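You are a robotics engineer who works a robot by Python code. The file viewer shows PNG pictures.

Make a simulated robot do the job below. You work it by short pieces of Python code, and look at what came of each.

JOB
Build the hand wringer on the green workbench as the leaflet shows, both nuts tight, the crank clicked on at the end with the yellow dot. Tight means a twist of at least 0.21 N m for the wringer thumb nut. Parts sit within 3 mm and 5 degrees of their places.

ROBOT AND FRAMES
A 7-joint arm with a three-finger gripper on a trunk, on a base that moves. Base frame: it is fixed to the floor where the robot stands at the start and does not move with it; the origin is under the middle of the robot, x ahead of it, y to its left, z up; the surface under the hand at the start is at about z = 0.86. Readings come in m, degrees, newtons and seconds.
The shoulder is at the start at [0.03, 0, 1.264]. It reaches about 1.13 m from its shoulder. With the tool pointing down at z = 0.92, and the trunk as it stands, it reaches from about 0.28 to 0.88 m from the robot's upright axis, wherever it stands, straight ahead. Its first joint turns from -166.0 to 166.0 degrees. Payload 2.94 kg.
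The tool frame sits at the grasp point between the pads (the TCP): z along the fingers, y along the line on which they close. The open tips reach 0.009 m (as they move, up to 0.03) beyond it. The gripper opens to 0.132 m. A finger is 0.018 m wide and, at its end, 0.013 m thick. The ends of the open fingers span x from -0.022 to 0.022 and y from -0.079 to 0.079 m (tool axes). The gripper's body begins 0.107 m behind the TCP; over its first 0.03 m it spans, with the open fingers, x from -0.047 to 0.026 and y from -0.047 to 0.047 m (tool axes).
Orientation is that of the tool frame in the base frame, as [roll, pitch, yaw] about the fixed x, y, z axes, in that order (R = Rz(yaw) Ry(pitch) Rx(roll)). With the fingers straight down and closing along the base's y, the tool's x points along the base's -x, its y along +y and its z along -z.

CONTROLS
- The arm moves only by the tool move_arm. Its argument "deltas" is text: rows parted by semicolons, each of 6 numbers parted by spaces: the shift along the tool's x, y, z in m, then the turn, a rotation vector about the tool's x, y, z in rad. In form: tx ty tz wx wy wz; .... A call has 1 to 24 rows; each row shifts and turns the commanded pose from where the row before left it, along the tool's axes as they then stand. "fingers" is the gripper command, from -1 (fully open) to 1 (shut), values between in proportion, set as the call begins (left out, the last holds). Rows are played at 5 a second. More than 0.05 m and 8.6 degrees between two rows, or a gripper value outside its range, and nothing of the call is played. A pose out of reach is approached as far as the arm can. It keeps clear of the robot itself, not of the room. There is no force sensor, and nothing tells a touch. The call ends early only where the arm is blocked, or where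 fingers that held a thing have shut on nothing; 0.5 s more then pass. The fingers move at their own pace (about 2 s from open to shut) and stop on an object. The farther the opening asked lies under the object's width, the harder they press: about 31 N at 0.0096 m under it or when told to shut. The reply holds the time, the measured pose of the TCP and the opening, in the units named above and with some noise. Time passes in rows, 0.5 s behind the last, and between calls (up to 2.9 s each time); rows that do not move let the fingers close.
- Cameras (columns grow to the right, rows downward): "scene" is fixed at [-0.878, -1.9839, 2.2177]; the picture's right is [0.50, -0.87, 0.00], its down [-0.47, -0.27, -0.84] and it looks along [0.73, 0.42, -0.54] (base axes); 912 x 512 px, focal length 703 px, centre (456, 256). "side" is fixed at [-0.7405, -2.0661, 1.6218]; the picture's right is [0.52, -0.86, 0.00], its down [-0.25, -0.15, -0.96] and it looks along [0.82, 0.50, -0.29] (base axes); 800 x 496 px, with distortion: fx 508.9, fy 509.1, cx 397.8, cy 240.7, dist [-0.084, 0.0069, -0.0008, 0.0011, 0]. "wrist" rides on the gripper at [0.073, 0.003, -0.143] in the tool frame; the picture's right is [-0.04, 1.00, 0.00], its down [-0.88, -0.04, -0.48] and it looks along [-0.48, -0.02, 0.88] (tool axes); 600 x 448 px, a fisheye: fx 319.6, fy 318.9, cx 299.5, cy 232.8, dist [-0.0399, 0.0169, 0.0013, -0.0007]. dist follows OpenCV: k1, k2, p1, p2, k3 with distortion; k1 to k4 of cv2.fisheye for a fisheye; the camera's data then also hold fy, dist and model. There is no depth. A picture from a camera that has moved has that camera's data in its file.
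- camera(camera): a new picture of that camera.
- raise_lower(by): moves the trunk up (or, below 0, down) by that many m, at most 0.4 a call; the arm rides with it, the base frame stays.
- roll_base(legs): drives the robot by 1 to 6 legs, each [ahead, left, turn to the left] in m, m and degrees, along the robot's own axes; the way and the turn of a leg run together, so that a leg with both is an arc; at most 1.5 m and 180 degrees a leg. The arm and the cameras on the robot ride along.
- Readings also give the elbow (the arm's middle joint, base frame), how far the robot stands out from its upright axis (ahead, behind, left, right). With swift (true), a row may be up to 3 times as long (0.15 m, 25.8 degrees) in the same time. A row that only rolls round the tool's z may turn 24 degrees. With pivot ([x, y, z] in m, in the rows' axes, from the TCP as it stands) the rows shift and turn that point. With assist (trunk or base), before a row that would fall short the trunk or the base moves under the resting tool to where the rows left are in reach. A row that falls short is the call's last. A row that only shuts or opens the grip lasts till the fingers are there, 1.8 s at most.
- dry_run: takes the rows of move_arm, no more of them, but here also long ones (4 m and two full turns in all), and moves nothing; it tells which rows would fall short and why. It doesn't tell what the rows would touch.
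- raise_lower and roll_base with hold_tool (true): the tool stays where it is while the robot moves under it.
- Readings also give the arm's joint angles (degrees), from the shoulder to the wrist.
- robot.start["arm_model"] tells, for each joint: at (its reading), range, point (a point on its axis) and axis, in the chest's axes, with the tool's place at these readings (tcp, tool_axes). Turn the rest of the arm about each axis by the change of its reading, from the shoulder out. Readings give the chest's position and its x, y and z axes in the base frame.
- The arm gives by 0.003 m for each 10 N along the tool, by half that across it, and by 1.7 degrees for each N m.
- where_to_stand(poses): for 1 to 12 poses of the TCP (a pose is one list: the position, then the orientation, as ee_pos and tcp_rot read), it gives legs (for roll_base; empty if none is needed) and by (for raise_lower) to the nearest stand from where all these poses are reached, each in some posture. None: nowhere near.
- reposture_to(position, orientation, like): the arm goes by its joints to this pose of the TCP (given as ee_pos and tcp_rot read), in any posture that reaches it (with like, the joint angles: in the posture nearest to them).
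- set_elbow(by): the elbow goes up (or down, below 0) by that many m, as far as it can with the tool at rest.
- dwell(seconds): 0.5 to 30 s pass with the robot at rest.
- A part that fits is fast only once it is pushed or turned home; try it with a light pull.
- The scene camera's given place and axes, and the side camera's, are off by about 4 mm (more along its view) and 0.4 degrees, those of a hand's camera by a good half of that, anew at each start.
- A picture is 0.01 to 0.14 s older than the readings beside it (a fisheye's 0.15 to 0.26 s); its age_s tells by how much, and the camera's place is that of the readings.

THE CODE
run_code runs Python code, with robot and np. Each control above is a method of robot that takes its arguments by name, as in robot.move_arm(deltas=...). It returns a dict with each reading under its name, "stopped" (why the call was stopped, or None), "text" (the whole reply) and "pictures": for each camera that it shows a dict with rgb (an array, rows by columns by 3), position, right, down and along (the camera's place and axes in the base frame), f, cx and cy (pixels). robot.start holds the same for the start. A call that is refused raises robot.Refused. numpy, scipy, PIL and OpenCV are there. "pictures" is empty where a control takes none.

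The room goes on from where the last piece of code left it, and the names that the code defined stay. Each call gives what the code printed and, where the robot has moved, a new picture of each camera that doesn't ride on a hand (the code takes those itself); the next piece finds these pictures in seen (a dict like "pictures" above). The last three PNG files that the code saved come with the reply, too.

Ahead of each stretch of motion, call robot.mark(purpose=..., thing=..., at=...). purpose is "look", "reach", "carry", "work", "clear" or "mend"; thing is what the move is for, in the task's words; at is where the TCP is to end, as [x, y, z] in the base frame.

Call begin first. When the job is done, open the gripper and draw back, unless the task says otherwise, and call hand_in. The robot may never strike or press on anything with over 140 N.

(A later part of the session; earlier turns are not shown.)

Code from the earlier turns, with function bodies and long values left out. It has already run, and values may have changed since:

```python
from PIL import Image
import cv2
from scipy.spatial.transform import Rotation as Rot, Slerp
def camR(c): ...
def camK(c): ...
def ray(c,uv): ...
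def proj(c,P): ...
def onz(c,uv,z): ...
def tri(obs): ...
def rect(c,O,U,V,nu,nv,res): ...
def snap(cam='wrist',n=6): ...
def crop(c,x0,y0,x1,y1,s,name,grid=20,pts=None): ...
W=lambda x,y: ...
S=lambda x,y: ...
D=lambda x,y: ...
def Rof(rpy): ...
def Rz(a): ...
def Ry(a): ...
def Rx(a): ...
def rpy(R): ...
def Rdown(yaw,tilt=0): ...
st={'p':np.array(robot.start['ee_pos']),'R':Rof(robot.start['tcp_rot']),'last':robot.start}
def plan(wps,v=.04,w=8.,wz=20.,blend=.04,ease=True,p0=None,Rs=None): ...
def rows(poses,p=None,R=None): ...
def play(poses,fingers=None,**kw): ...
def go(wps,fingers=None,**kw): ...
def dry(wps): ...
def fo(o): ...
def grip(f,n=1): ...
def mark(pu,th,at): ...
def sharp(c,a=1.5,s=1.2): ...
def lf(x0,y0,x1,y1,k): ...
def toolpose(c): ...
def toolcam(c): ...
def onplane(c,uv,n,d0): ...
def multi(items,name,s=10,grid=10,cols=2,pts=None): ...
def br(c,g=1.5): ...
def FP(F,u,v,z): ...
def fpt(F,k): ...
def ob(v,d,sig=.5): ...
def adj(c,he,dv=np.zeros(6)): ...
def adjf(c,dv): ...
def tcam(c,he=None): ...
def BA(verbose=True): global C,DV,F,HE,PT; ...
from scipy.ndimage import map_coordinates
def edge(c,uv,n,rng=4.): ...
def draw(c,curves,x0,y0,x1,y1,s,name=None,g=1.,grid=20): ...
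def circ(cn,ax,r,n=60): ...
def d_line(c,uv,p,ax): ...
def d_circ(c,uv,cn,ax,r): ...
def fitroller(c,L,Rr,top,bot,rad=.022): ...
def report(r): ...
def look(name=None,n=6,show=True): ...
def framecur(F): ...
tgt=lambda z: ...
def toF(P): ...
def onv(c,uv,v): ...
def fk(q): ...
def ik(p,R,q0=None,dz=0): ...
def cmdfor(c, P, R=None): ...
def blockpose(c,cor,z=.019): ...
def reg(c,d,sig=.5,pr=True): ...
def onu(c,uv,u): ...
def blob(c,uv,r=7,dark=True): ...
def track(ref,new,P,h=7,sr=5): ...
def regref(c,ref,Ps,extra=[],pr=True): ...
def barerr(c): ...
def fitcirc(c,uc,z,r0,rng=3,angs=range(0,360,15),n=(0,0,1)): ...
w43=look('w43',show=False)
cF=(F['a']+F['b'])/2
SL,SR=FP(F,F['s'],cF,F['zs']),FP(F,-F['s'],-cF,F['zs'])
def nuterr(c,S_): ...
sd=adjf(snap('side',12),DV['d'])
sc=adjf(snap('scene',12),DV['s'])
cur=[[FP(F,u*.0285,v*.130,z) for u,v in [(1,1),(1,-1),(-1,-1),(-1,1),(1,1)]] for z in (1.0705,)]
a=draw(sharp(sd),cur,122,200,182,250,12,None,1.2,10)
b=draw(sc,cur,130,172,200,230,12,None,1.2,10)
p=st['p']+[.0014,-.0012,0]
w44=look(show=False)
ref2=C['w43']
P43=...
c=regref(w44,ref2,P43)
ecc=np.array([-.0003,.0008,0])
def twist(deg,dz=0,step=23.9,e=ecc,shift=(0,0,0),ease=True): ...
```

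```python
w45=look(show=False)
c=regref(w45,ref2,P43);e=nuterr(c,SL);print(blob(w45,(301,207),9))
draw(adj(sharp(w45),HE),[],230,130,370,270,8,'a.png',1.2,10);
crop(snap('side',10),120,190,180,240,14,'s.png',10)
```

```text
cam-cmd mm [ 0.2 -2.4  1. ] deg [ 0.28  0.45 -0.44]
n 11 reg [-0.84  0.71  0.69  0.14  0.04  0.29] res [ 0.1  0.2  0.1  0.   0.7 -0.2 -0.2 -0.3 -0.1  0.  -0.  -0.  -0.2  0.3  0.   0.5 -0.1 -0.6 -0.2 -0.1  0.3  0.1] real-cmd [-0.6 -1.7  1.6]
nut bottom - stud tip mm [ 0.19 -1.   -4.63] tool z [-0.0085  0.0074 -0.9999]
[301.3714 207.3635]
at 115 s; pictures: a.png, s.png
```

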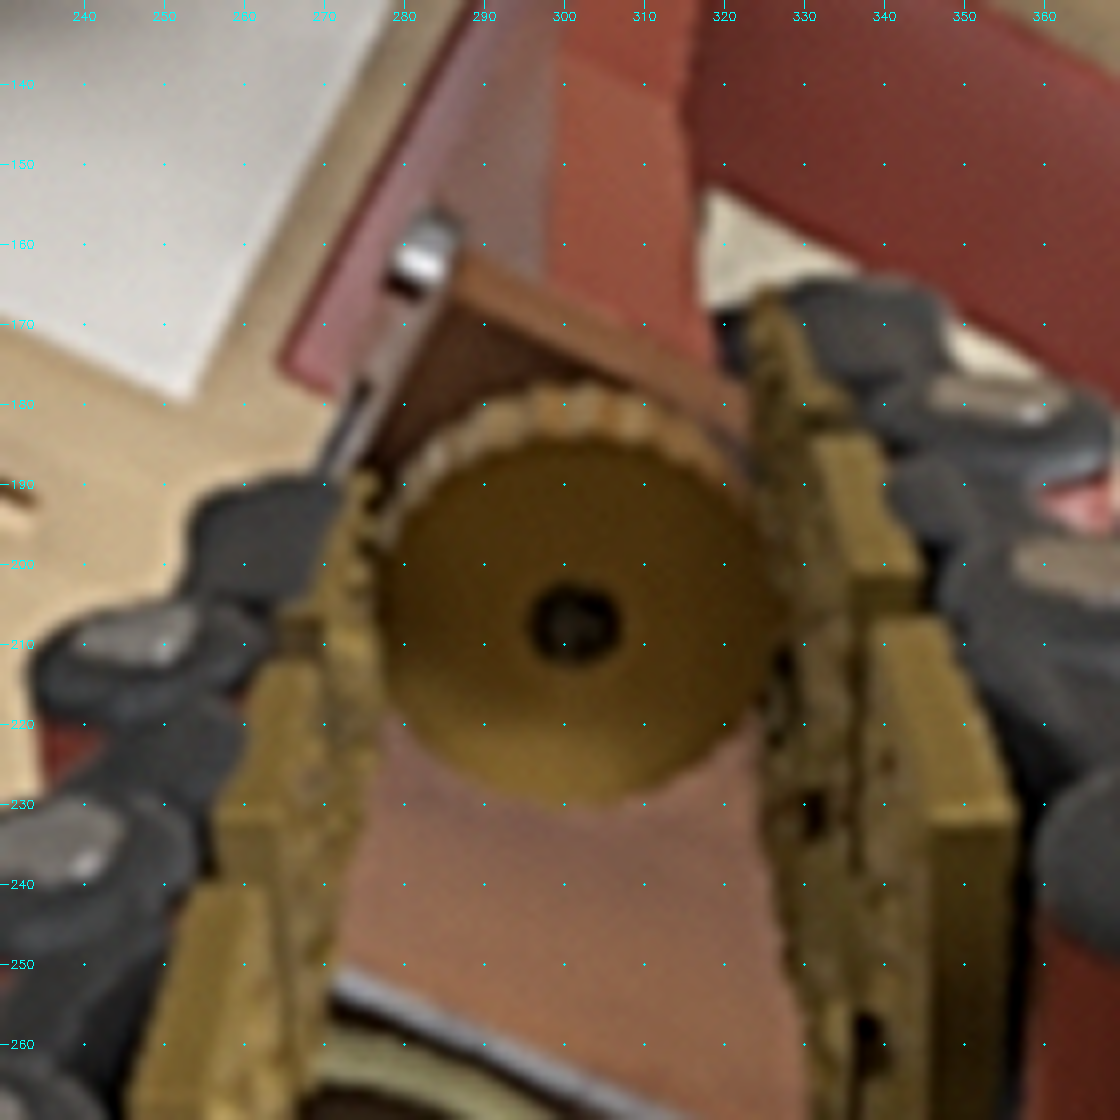

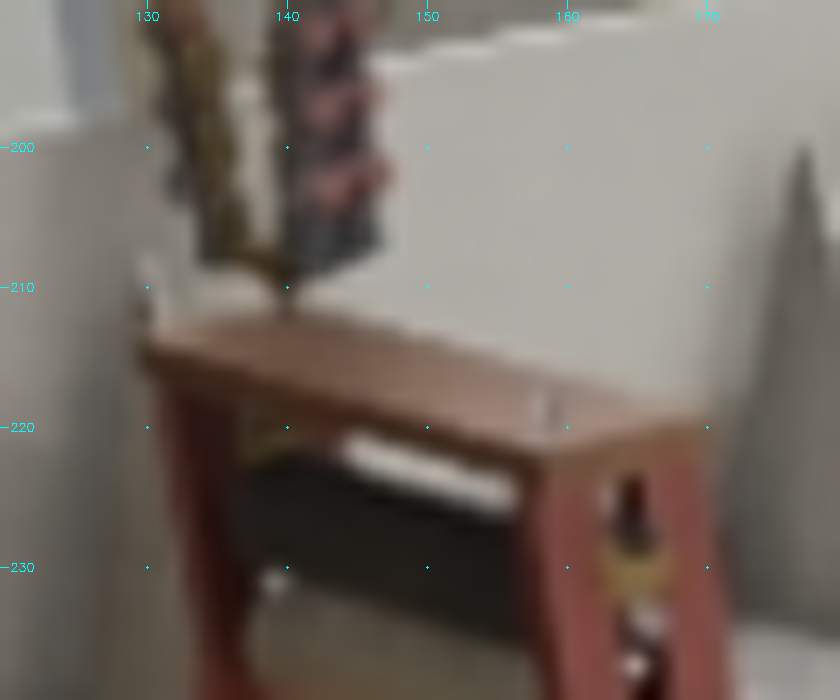

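```python
def nuttop(c,S_,u0=(301,207)):
    u=blob(c,u0,8.5);d=ray(c,u);o=c['position']
    s_=((S_[:2]-o[:2])@d[:2])/(d[:2]@d[:2]);P=o+s_*d
    print('hole px',np.round(u,2),'nut top z %.4f'%P[2],'miss mm',np.round((P-S_)[:2]*1e3,1),'in tool',(P-c['tp'])@c['tR']);return P
nuttop(c,SL)
r=play([(st['p'],st['R'])]+twist(-335),fo(.037))
w46=look(show=False)
c=regref(w46,ref2,P43);P=nuttop(c,SL)
draw(adj(sharp(w46),HE),[],230,130,370,270,8,'a.png',1.2,10);
```

```text
hole px [301.37 207.36] nut top z 1.0968 miss mm [ 0.3 -0.8] in tool [-0.0002  0.0007  0.0183]
t 119.2 pos [0.5686, 0.1324, 1.1144] rot [179.8, 0.2, 0.9] open 0.0367 | err mm [-0.7 -2.3  1. ] deg [-0.2  0.2 -0.1] | q [-13.8, 11.5, 26.6, 94.2, -0.1, 47.6, -167.0] | stopped None
cam-cmd mm [-0.3 -3.8  1.8] deg [-0.05  0.05 -0.03]
n 14 reg [-0.22  1.15 -0.35  0.01  0.04 -0.97] res [-0.1 -0.2  0.   0.  -0.  -0.1  0.1 -0.2 -0.2 -0.1  0.1  0.1  0.   0.1  0.   0.6  0.2 -0.3 -0.1  0.1 -0.2  0.1 -0.1 -0.2 -0.1  0.3  0.2  0. ] real-cmd [-0.5 -2.7  1.5]
hole px [300.   207.45] nut top z 1.0952 miss mm [-0.1 -1.2] in tool [-0.0009 -0.0001  0.0197]
at 119 s; pictures: scene, side, a.png
```

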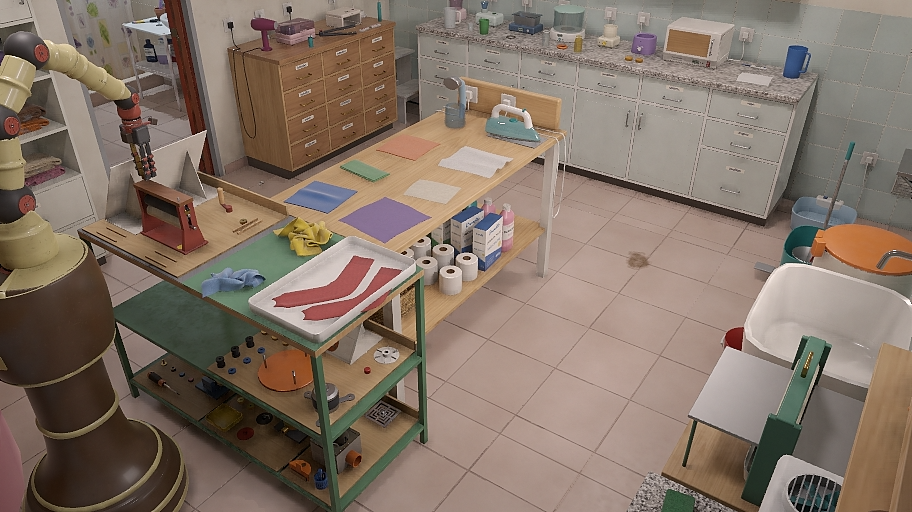

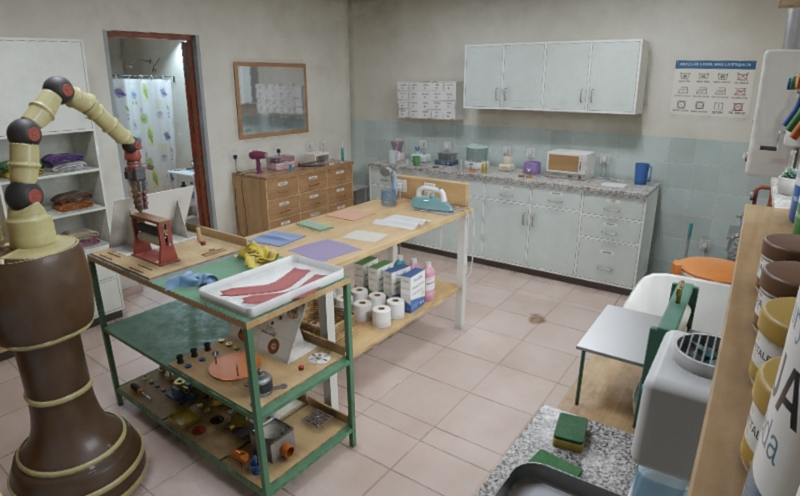

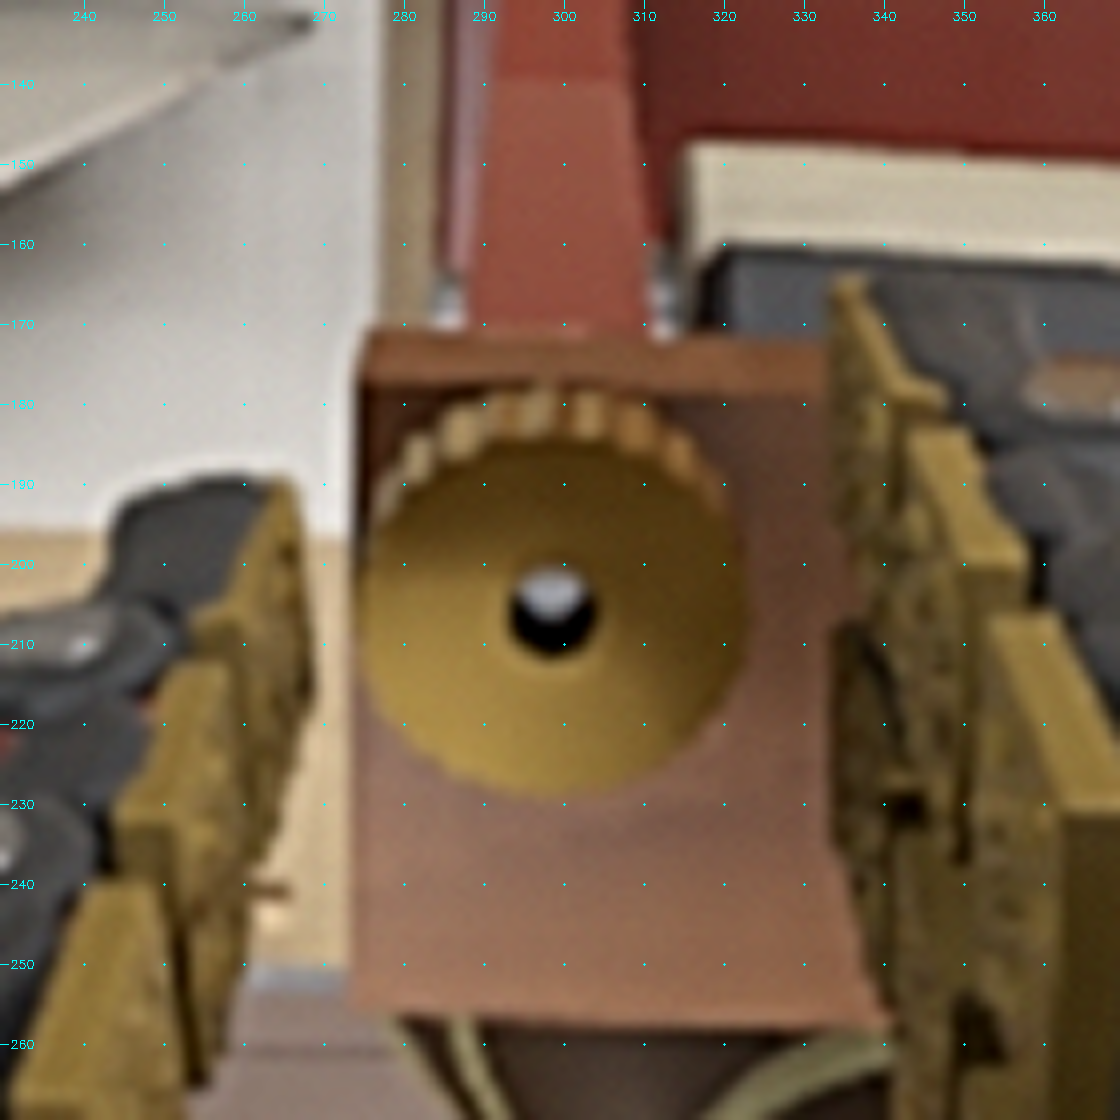

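```python
hold=lambda ps:ps+[ps[-1]]
r=play([(st['p'],st['R'])]+hold(twist(335,-.0015,shift=(0,.0005,0))),fo(.016))
w47=look(show=False)
c=regref(w47,ref2,P43);print(c['tp'])
multi([(br(sharp(q),1.4),265,165,340,245) for q in (w45,w46,w47)],'a.png',6.5,10,3)
```

```text
t 123.5 pos [0.5682, 0.1338, 1.1128] rot [-179.7, 0.3, 25.7] open 0.0266 | err mm [-0.8 -1.4  0.9] deg [ 0.1  0.4 -0.3] | q [-13.7, 11.4, 27.4, 93.4, 0.5, 47.8, 167.6] | stopped None
cam-cmd mm [-0.7 -1.6  0.1] deg [ 0.24  0.37 -0.25]
n 11 reg [ 0.51 -0.33  0.51  0.2   0.06  0.99] res [ 2.7 -4.1  0.2 -0.1  0.3  0.  -0.2 -0.1  0.   0.1  0.  -0.1 -0.6  0.6  0.4 -0.2 -0.2 -0.1 -0.8  0.2 -0.2  0.5] real-cmd [-0.2 -1.9  0.6]
[0.5688 0.1333 1.1125]
at 123 s; pictures: scene, side, a.png
```

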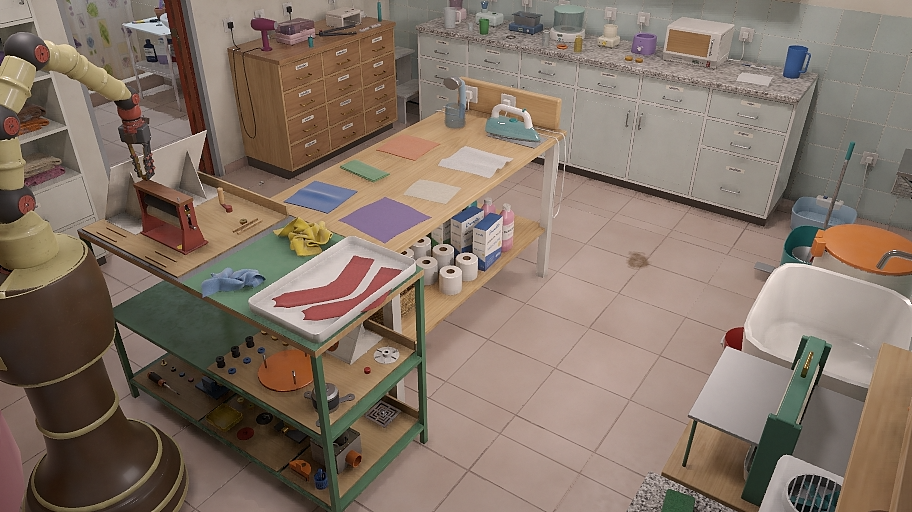

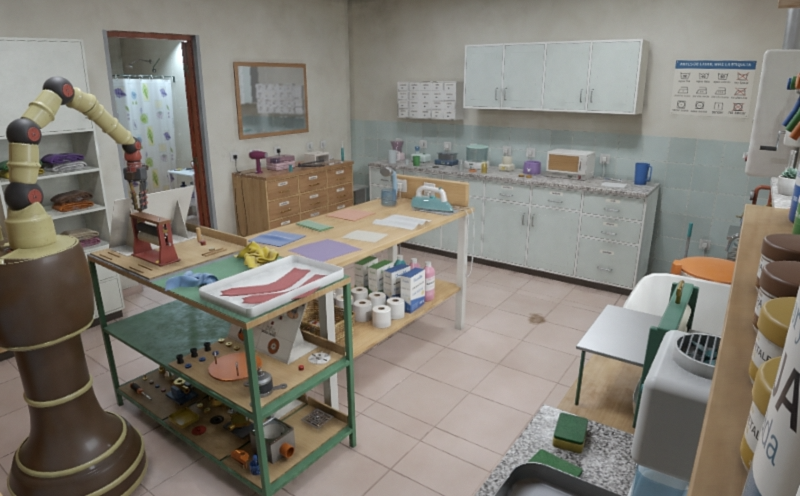

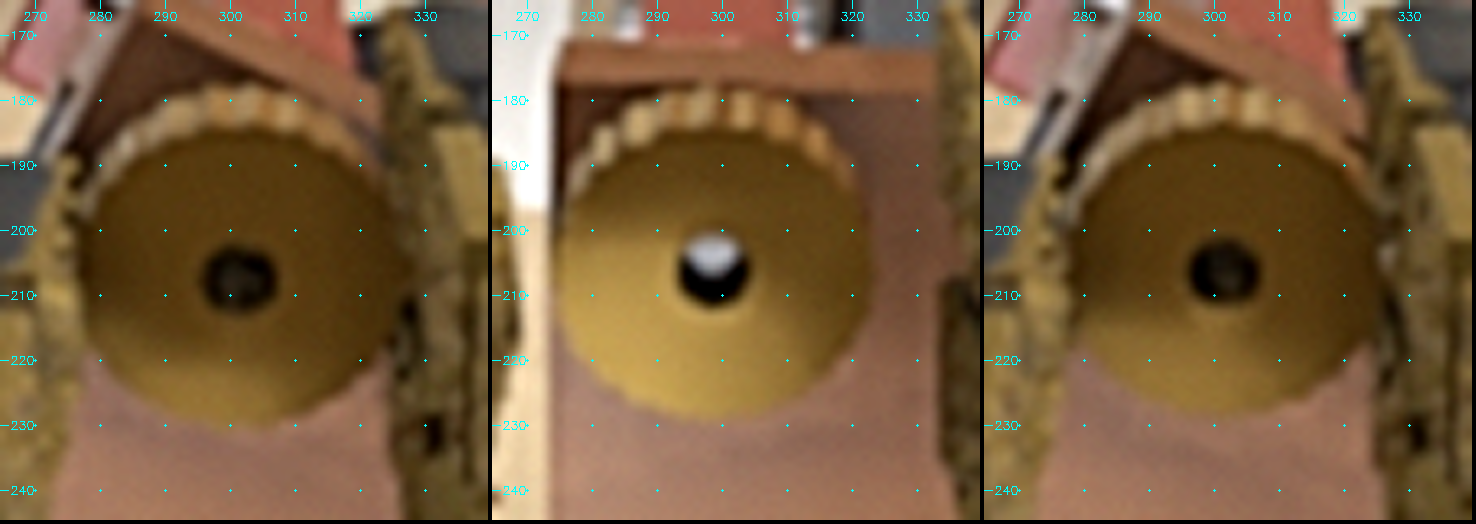

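```python
r=play([(st['p'],st['R'])]+twist(-335,-.0015),fo(.037))
w48=look(show=False)
c=regref(w48,ref2,P43);print(c['tp'])
def nutfit(c,S_,z0):
    u0=proj(c,[S_[0],S_[1],z0]);yaw=np.degrees(np.arctan2(-c['tR'][1,0],-c['tR'][0,0]))
    x,f_=fitcirc(c,u0,z0,.0143,4,angs=[yaw+a for a in range(-90,91,10)])
    u=proj(c,[x[0],x[1],z0]);d=ray(c,u);o=c['position'];s_=((S_[:2]-o[:2])@d[:2])/(d[:2]@d[:2]);P=o+s_*d
    print('nut px',np.round(u,2),'r %.4f'%x[2],'top z %.4f'%P[2],'miss',np.round((P-S_)[:2]*1e3,1),'in tool',(P-c['tp'])@c['tR']);return P
nutfit(regref(w46,ref2,P43,pr=False),SL,1.095);P=nutfit(c,SL,1.093)
multi([(br(sharp(q),1.4),265,165,340,245) for q in (w46,w48)],'a.png',9,10,2)
```

```text
t 127.7 pos [0.5681, 0.1334, 1.1114] rot [179.8, 0.1, 0.8] open 0.0369 | err mm [-1.2 -1.8  1. ] deg [-0.2  0.1 -0.2] | q [-13.9, 11.0, 28.3, 93.0, -0.1, 47.6, -166.8] | stopped None
cam-cmd mm [-0.2 -1.2  2.2] deg [-0.15  0.14 -0.17]
n 14 reg [ 0.57 -0.98 -1.17  0.05  0.06  0.13] res [-0.  -0.1  0.2  0.1 -0.   0.1  0.1 -0.6 -0.1  0.  -0.1 -0.  -0.2 -0.   0.4  0.3 -0.3 -0.4  0.3 -0.1  0.1  0.9 -0.3 -0.2 -0.1  0.3  0.1  0.1] real-cmd [ 0.3 -2.2  1.1]
[0.5697 0.133  1.1115]
nut px [296.53 204.47] r 0.0154 top z 1.0911 miss [0.1 0.8] in tool [-0.0007 -0.0021  0.0238]
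nut px [298.95 208.6 ] r 0.0149 top z 1.0916 miss [0.  0.4] in tool [-0.0016 -0.0007  0.0199]
at 128 s; pictures: scene, side, a.png
```

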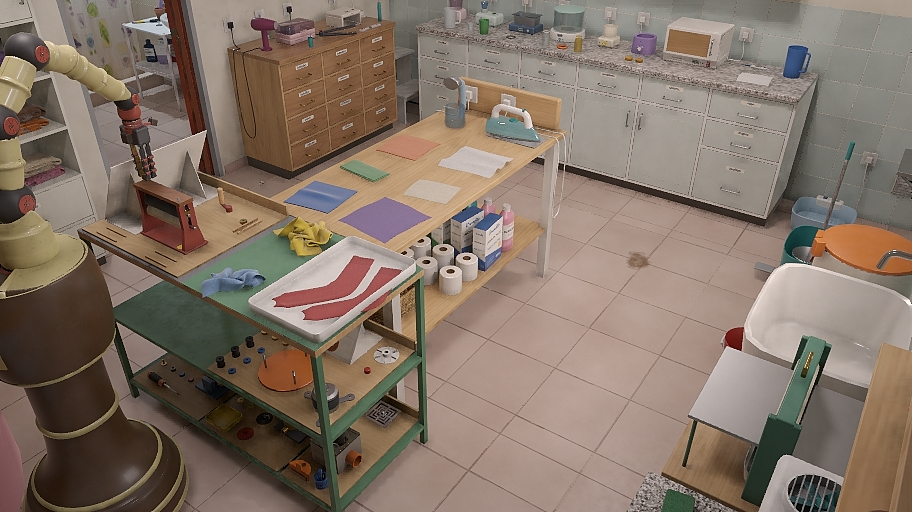

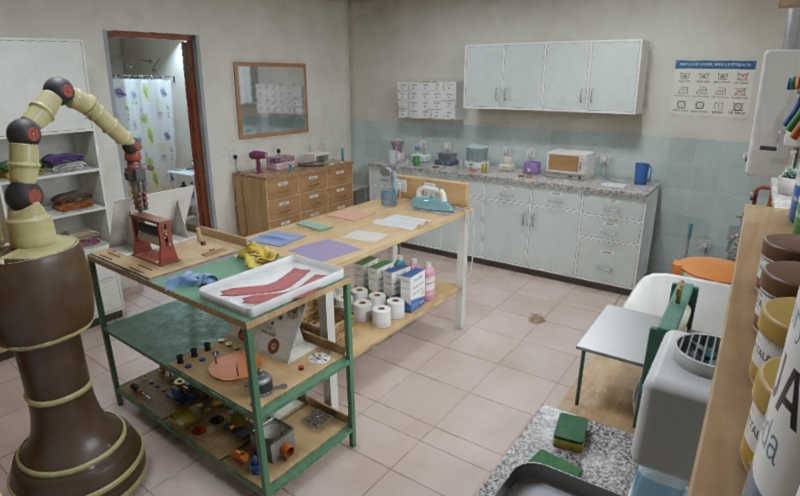

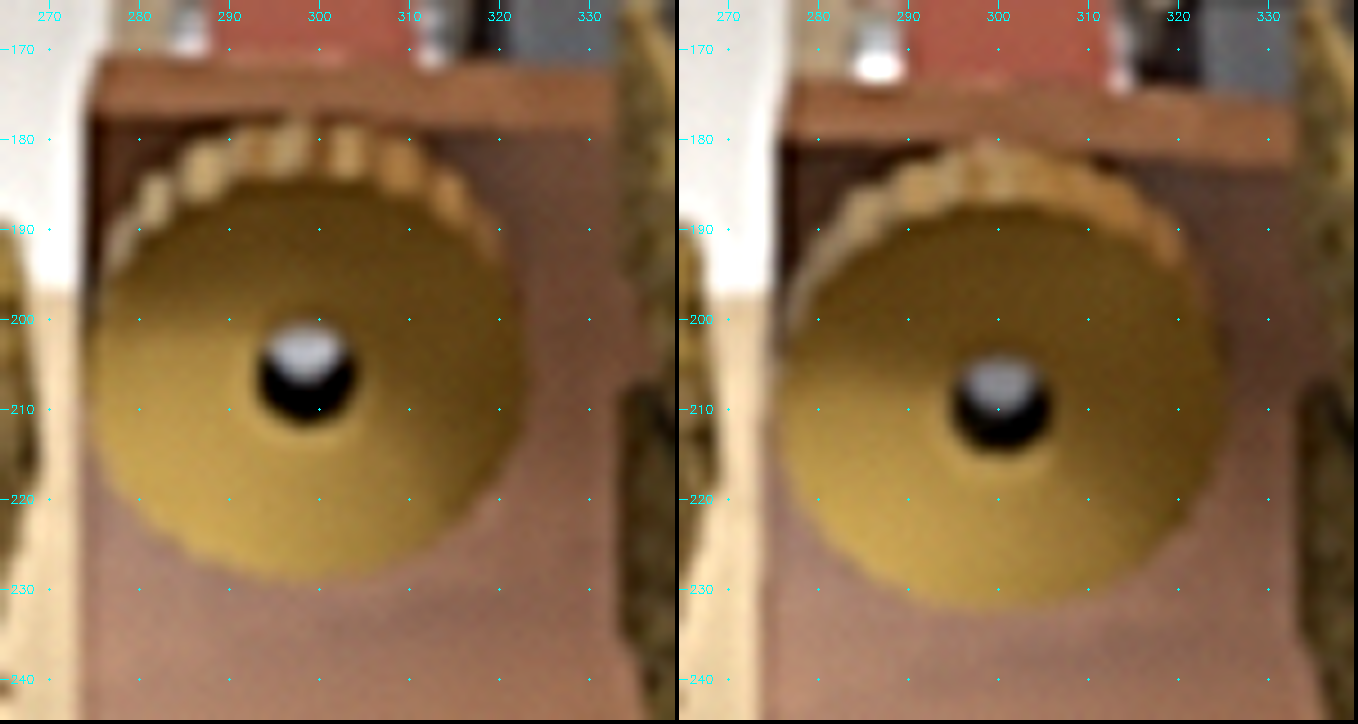

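```python
def prof(q,col,r0,r1,ch=2,w=1.):
    v=np.arange(r0,r1,.05);f=(q['rgb'][...,ch].astype(float)/255)**2.2
    return v,np.mean([map_coordinates(f,[v,np.full_like(v,col+j)],order=3) for j in (-w,0,w)],0)
def meas(q,col,row):
    v,b=prof(q,col,row-8,row+10,2);_,r_=prof(q,col,row-8,row+10,0)
    i=b.argmax();j=i+np.argmax(b[i:]<b[i]/2);k=j+np.argmin(r_[j:j+140]);l=k+np.argmax(r_[k:]>(r_[k]+r_[-1])/2)
    e1=edge(q,(col+1,row+23),(0,1),3)[0][1];e2=edge(q,(col+2,row+52),(0,1),7)[0][1];e3=edge(q,(col+24,row-28),(0,1),3.5)[0][1]
    print('stud far edge %.2f hole far edge %.2f band %.2f | rim %.2f bar far %.2f bar near %.2f'%(v[j],v[l],v[l]-v[j],e1,e2,e3))
meas(w46,298.4,206);meas(w48,300.2,209.5)
for q,u in ((w46,(298.4,206.3)),(w48,(300.2,209.7))):
    c=regref(q,ref2,P43,pr=False);d=ray(c,u);o=c['position'];print(o+d*((SL[:2]-o[:2])@d[:2])/(d[:2]@d[:2]))
```

```text
stud far edge 205.65 hole far edge 212.25 band 6.60 | rim 229.00 bar far 257.29 bar near 178.75
stud far edge 209.35 hole far edge 215.45 band 6.10 | rim 231.98 bar far 260.93 bar near 182.42
[0.5679 0.133  1.0936]
[0.568  0.1329 1.0931]
at 128 s; pictures: none, as the robot has not moved
```

```python
def yawerr(r,q=None):
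    a=np.degrees(Rot.from_matrix(Rof(r['tcp_rot'])@st['R'].T).as_rotvec())[2]
    if q is None: return a
    return (a+np.degrees(Rot.from_matrix(toolpose(q)[1]@st['R'].T).as_rotvec())[2])/2
def band(q):
    b=cv2.GaussianBlur(q['rgb'][...,2].astype(np.float32),(0,0),1.5)[195:217,290:311];j,i=np.unravel_index(b.argmax(),b.shape);col,row=290+i,195+j
    v,b=prof(q,col,row-6,row+12,2);_,r_=prof(q,col,row-6,row+12,0)
    i=b.argmax();j=i+np.argmax(b[i:]<b[i]/2);k=j+np.argmin(r_[j:j+140]);l=k+np.argmax(r_[k:]>(r_[k]+r_[-1])/2)
    print('   stud',col,row,'hole far edge %.2f band %.2f'%(v[l],v[l]-v[j]));return v[l]-v[j]
HIST=[]
def cycle(shift=(0,0,0),g=.0225,lim=-.05):
    r=play([(st['p'],st['R'])]+twist(335,-.00093,shift=shift),fo(g));a=look(show=False,n=3);y=yawerr(r,a);print('   yaw lag %.2f'%y)
    if r['stopped'] or y>lim: HIST.append((a,None));return False
    r=play([(st['p'],st['R'])]+twist(-335),fo(.036));b=look(show=False,n=5);band(b);HIST.append((a,b));return not r['stopped']
band(w46);band(w48)
for k in range(4):
    if not cycle((-.0006,-.0003,0) if k==0 else (0,0,0)): break
multi([(br(sharp(q),1.4),265,165,340,245) for q in [h[0] for h in HIST]+[h[1] for h in HIST if h[1]]],'a.png',4.8,10,4)
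```

```text
stud 298 204 hole far edge 212.25 band 6.60
   stud 300 207 hole far edge 215.45 band 6.10
t 132.0 pos [0.5673, 0.1354, 1.1112] rot [-179.7, -0.1, 25.7] open 0.0267 | err mm [-1.1  0.5  1.7] deg [ 0.3  0.  -0.3] | q [-13.6, 11.4, 27.2, 94.2, 0.6, 46.9, 167.6] | stopped None
cam-cmd mm [-1.  -1.3  1.5] deg [ 0.46  0.15 -0.41]
   yaw lag -0.35
t 136.0 pos [0.5685, 0.1332, 1.1105] rot [179.9, 0.1, 1.0] open 0.0362 | err mm [-0.2 -1.7  1. ] deg [-0.1  0.1  0. ] | q [-13.8, 11.1, 28.0, 93.4, -0.1, 47.4, -167.0] | stopped None
cam-cmd mm [-0.3 -3.   0.5] deg [-0.16  0.14 -0.04]
   stud 299 206 hole far edge 214.35 band 6.10
t 140.6 pos [0.568, 0.1338, 1.1092] rot [-179.7, 0.0, 25.7] open 0.0269 | err mm [-0.4 -1.1  0.6] deg [ 0.3  0.1 -0.3] | q [-13.6, 12.5, 25.4, 95.3, 0.6, 46.5, 167.5] | stopped None
cam-cmd mm [-0.7 -2.8  0.9] deg [ 0.33  0.15 -0.28]
   yaw lag -0.29
t 144.7 pos [0.5692, 0.1342, 1.1101] rot [179.9, 0.0, 1.2] open 0.0365 | err mm [ 0.5 -0.7  1.5] deg [-0.1 -0.   0.2] | q [-13.8, 11.9, 26.7, 94.3, -0.1, 46.9, -167.2] | stopped None
cam-cmd mm [ 0.1 -1.9  0.1] deg [-0.01  0.09  0.11]
   stud 300 207 hole far edge 215.15 band 5.35
t 149.1 pos [0.5675, 0.134, 1.1079] rot [-179.6, 0.1, 25.7] open 0.0269 | err mm [-0.9 -0.9  0.3] deg [ 0.3  0.3 -0.3] | q [-13.6, 12.6, 25.5, 95.2, 0.6, 46.6, 167.6] | stopped None
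cam-cmd mm [-0.2 -1.3  0.5] deg [ 0.3   0.3  -0.34]
   yaw lag -0.32
t 153.4 pos [0.5692, 0.1323, 1.1072] rot [179.9, -0.1, 1.1] open 0.0364 | err mm [ 0.5 -2.6 -0.4] deg [-0.1 -0.1  0.1] | q [-13.8, 11.9, 26.8, 94.4, -0.1, 46.5, -167.1] | stopped None
cam-cmd mm [ 0.7 -4.6 -0.2] deg [-0.09 -0.    0.  ]
   stud 300 207 hole far edge 214.30 band 4.45
t 157.7 pos [0.5681, 0.133, 1.1066] rot [-179.8, -0.1, 26.0] open 0.0269 | err mm [-0.3 -1.9 -0.1] deg [ 0.2 -0.   0. ] | q [-13.7, 11.5, 27.7, 93.9, 0.4, 46.7, 167.4] | stopped None
cam-cmd mm [-0.5 -1.2  0.5] deg [0.21 0.1  0.01]
   yaw lag 0.01
at 158 s; pictures: scene, side, a.png
```

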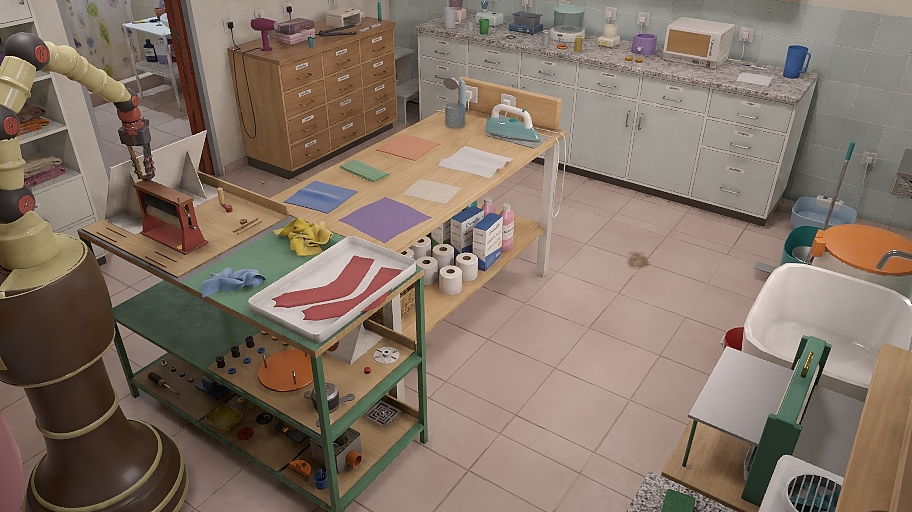

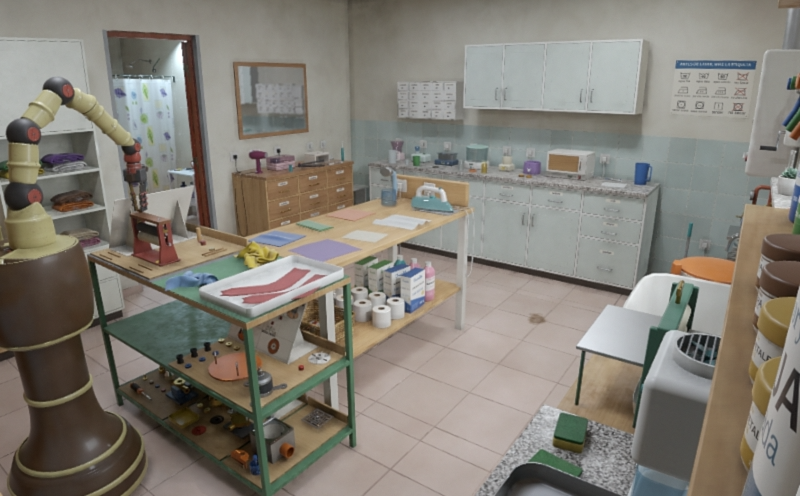

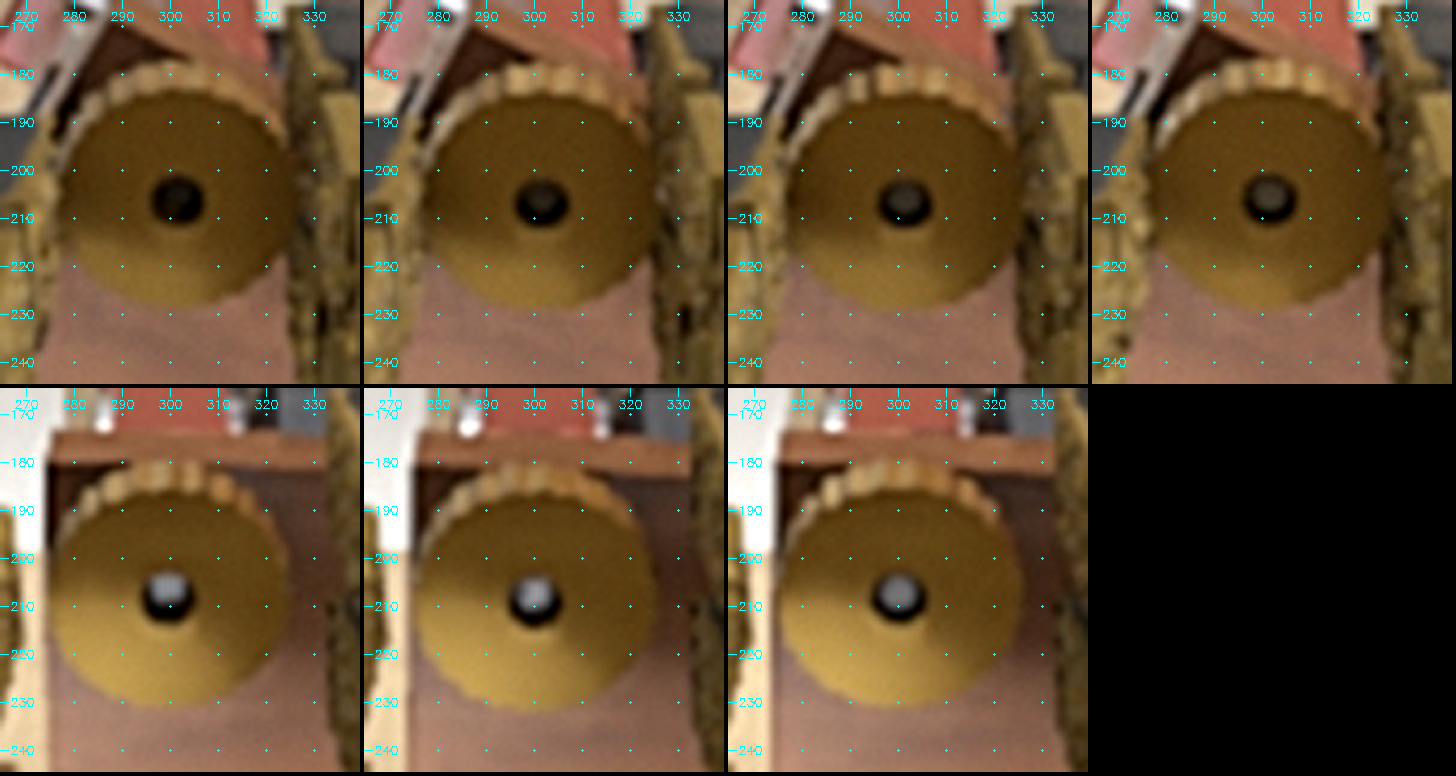

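```python
r=play([(st['p'],st['R'])]+twist(-335),fo(.036));b=look(show=False,n=5);band(b)
r=grip(1);T0=look(show=False)
def ryaw(q,rf=None,Ps=None):
    c=regref(q,rf or ref2,Ps or P43,pr=False);a=np.degrees(Rot.from_matrix(c['tR']@c['cR'].T).as_rotvec());print('   image-based rot err',np.round(a,2),'pos',np.round((c['tp']-c['cp'])*1e3,1));return a[2]
ryaw(T0)
TT=[T0]
for k in range(2):
    r=play(twist(20,0,7));q=look(show=False);print('   lag',yawerr(r,q));ryaw(q);TT.append(q)
multi([(br(sharp(q),1.4),265,165,340,245) for q in TT],'a.png',6.5,10,3)
```

```text
t 161.8 pos [0.5686, 0.1325, 1.1061] rot [179.9, 0.0, 1.1] open 0.0365 | err mm [-0.1 -2.4 -0.6] deg [-0.1 -0.   0.1] | q [-13.9, 11.0, 28.5, 93.4, -0.2, 46.8, -167.0] | stopped None
cam-cmd mm [-0.4 -1.9  1.1] deg [-0.12 -0.06  0.04]
   stud 299 206 hole far edge 213.20 band 4.65
t 162.9 pos [0.5679, 0.1336, 1.1079] rot [-179.7, 0.3, 1.0] open 0.0264 | err mm [-0.8 -1.3  1.2] deg [ 0.3  0.3 -0. ] | q [-13.6, 11.1, 28.4, 93.3, 0.7, 47.1, -167.9] | stopped None
cam-cmd mm [-0.3 -2.   1.4] deg [0.4  0.28 0.04]
   image-based rot err [ 0.42  0.34 -0.02] pos [-0.9 -1.4  0.6]
t 164.0 pos [0.5682, 0.1333, 1.1078] rot [-179.9, 0.0, -18.2] open 0.0264 | err mm [-0.8 -1.4  1.1] deg [ 0.1 -0.   0.8] | q [-13.7, 11.0, 28.5, 93.3, 0.2, 46.8, -148.2] | stopped None
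cam-cmd mm [-0.4 -1.8  1.1] deg [ 0.17 -0.02  0.85]
   lag 0.8230904356590776
   image-based rot err [0.21 0.15 2.85] pos [-0.7 -0.8  1.4]
t 165.2 pos [0.5689, 0.1341, 1.1071] rot [-179.9, 0.4, -38.4] open 0.0264 | err mm [-0.3 -0.4  0.4] deg [0.3 0.2 0.6] | q [-13.5, 11.2, 28.5, 93.2, 0.6, 47.0, -128.3] | stopped None
cam-cmd mm [ 0.  -2.9  0. ] deg [0.37 0.21 0.48]
   lag 0.5387885928083139
   image-based rot err [0.3  0.19 1.43] pos [ 0.4 -2.3  0.3]
at 165 s; pictures: scene, side, a.png
```

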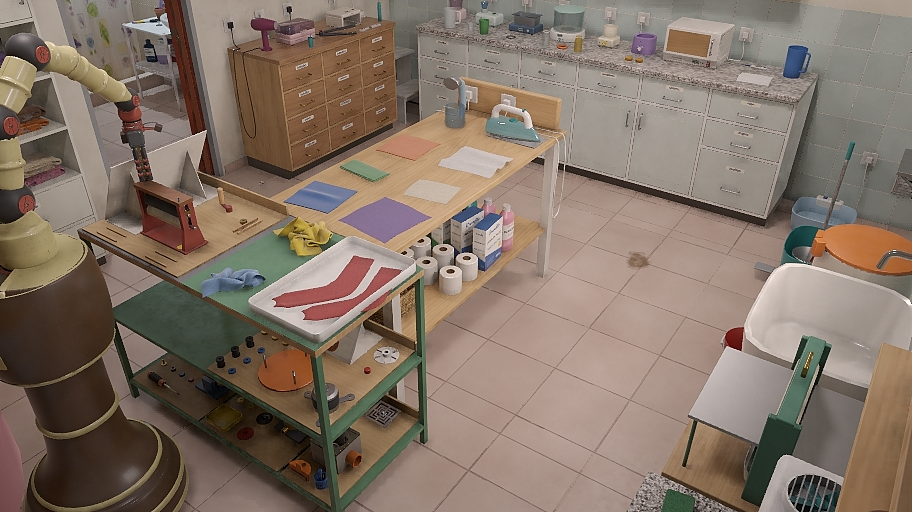

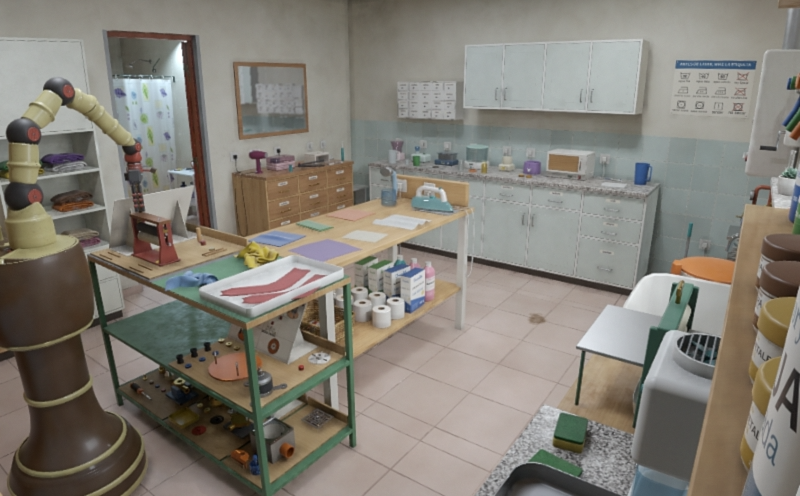

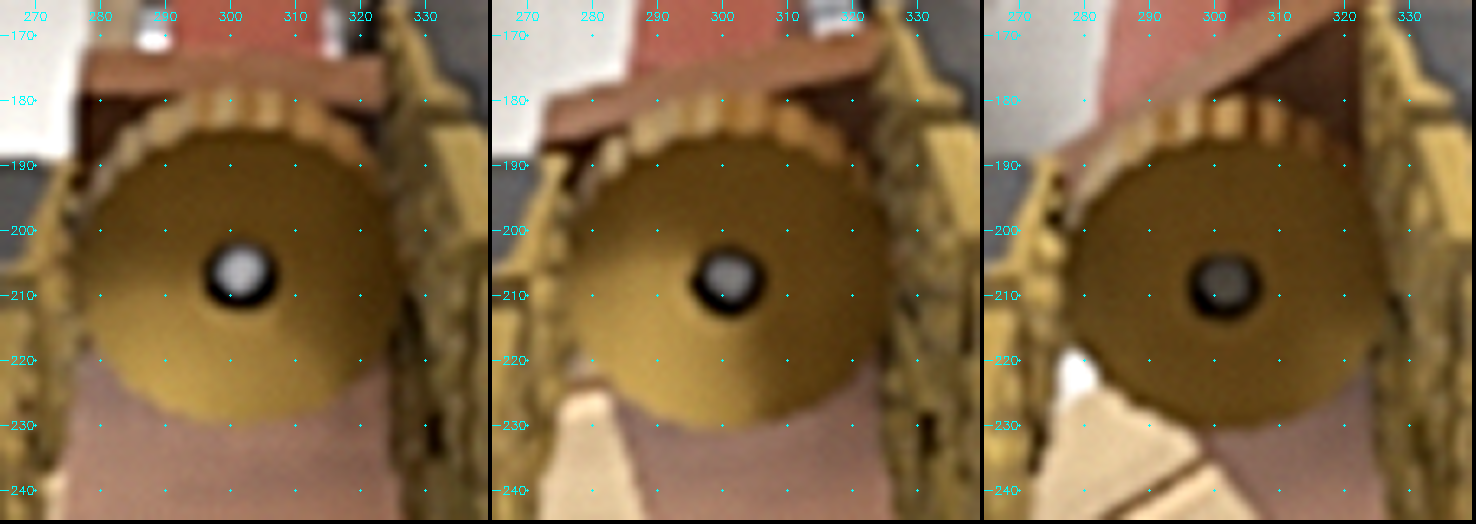

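```python
def dwell(s=.5):
    r=robot.dwell(seconds=s);st['last']=r;report(r);return r
r=dwell(.6);Ta=look(show=False);print(yawerr(r,Ta));ya=ryaw(Ta)
r=grip(fo(.036));Tb=look(show=False);print(yawerr(r,Tb));yb=ryaw(Tb)
print('spring-back deg',ya-yb,'-> N m',(ya-yb)/1.7)
def polar(q,S_,z,rf=None,Ps=None):
    c=regref(q,rf or ref2,Ps or P43,pr=False);a=np.radians(np.arange(-100,60,.125));zz=np.linspace(z+.004,z-.012,60)
    P=np.stack(np.broadcast_arrays(S_[0]+.0142*np.cos(a)[None],S_[1]+.0142*np.sin(a)[None],zz[:,None]),-1);m=proj(c,P).astype(np.float32)
    return cv2.remap(br(sharp(q),1.4)['rgb'],m[...,0],m[...,1],cv2.INTER_CUBIC)
Image.fromarray(np.vstack([polar(q,SL,1.0875) for q in [b,T0,TT[1],TT[2],Ta,Tb]])).save('a.png')
crop(snap('side',10),120,190,180,240,14,'s.png',10)
```

```text
t 165.8 pos [0.5689, 0.1341, 1.1071] rot [-179.9, 0.4, -38.6] open 0.0264 | err mm [-0.3 -0.4  0.4] deg [0.3 0.2 0.4] | q [-13.5, 11.2, 28.5, 93.2, 0.6, 47.0, -128.2] | stopped None
cam-cmd mm [-0.  -2.9  0. ] deg [0.4  0.21 0.34]
0.3676204852755448
   image-based rot err [0.47 0.32 0.36] pos [ 0.1 -1.8  0.3]
t 167.0 pos [0.5678, 0.1319, 1.1053] rot [179.8, 0.0, -38.9] open 0.036 | err mm [-1.4 -2.6 -1.4] deg [-0.2  0.1  0.1] | q [-13.7, 11.2, 28.6, 93.3, 0.0, 46.8, -127.3] | stopped None
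cam-cmd mm [-0.4 -3.3 -0.8] deg [-0.    0.15  0.08]
0.0901028944773164
   image-based rot err [0.   0.13 0.07] pos [ 0.1 -2.8 -0.6]
spring-back deg 0.29109460250389696 -> N m 0.17123211911993938
at 167 s; pictures: scene, side, a.png, s.png
```

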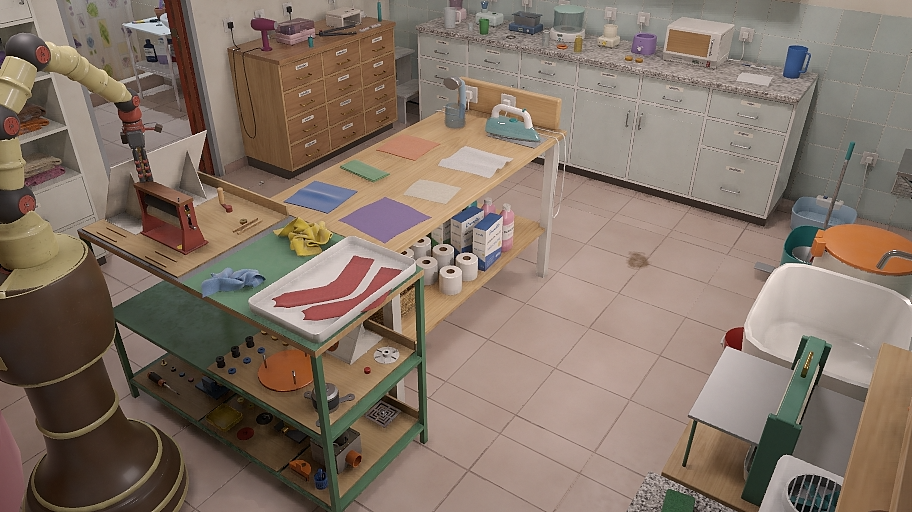

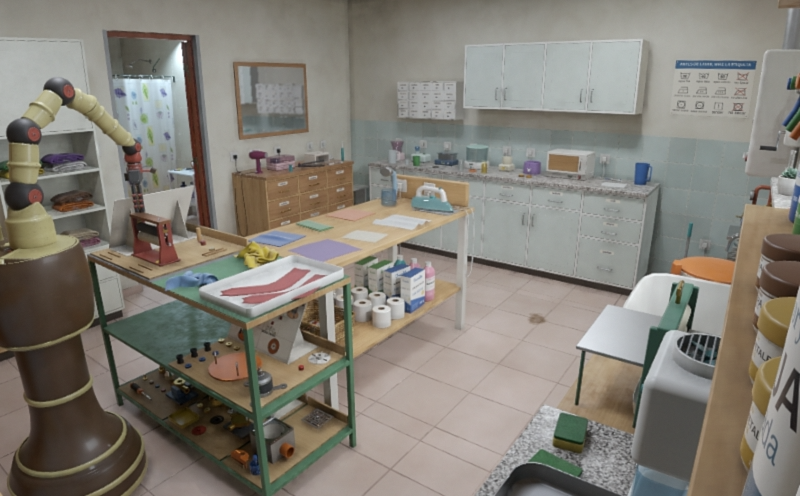

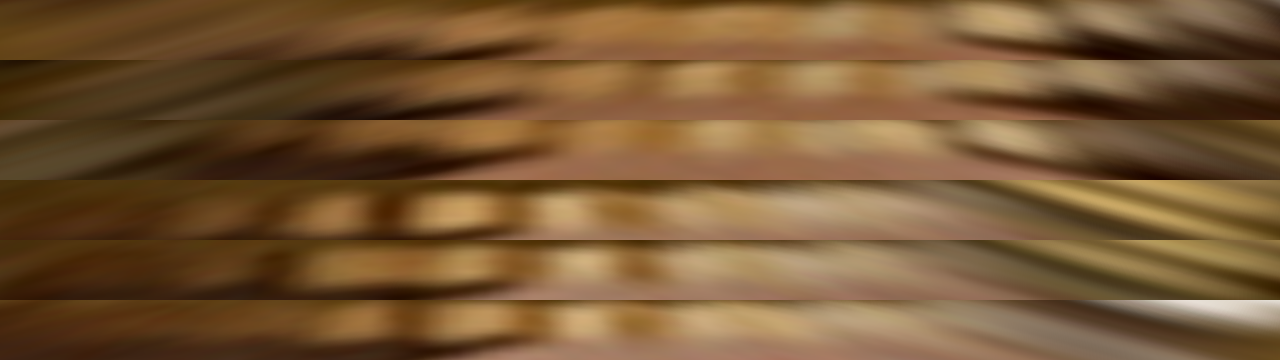

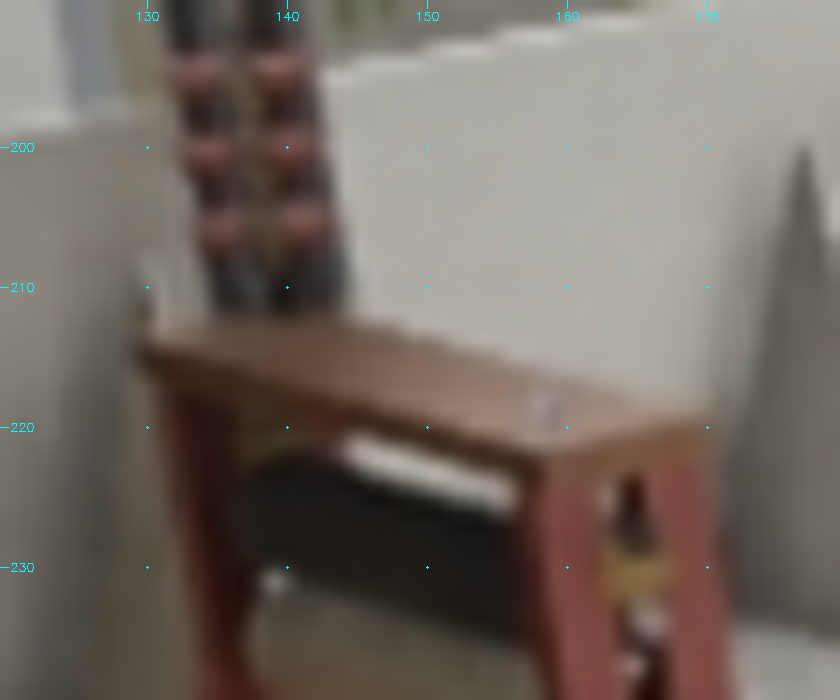

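```python
nA=PT['nutA'].copy();Rn=Rdown(90+F['yaw']);p=st['p'].copy()
mark('reach','second thumb nut',nA+[0,0,.024])
r=go([(p+[0,0,.035],None,.025),([.66,.02,1.12],Rdown(110)),(nA+[0,0,.10],Rn),(nA+[0,0,.045],Rn,.025)],blend=.03)
r=dwell(.5)
w49=look()
c=reg(w49,{'nutA':blob(w49,(300,190),12)})
```

```text
t 170.3 pos [0.7499, -0.1265, 0.9332] rot [179.9, 0.3, -94.7] open 0.036 | err mm [-2.5 -5.4  0.3] deg [ 0.3  0.1 -0.1] | q [10.1, 48.2, 21.2, 62.7, 0.3, 47.6, -95.6] | stopped None
t 170.8 pos [0.75, -0.1264, 0.9327] rot [179.9, 0.3, -94.7] open 0.036 | err mm [-2.4 -5.3 -0.2] deg [ 0.3  0.1 -0.1] | q [10.1, 48.2, 21.2, 62.8, 0.3, 47.6, -95.6] | stopped None
cam-cmd mm [-2.  -6.9  0.5] deg [ 0.21  0.19 -0.12]
reg [ 1.27  1.17  0.47  0.01 -0.01 -0.  ] res [-0.2  0.2] real-cmd [-0.7 -5.7  1. ]
at 171 s; pictures: scene, side, w.png
```

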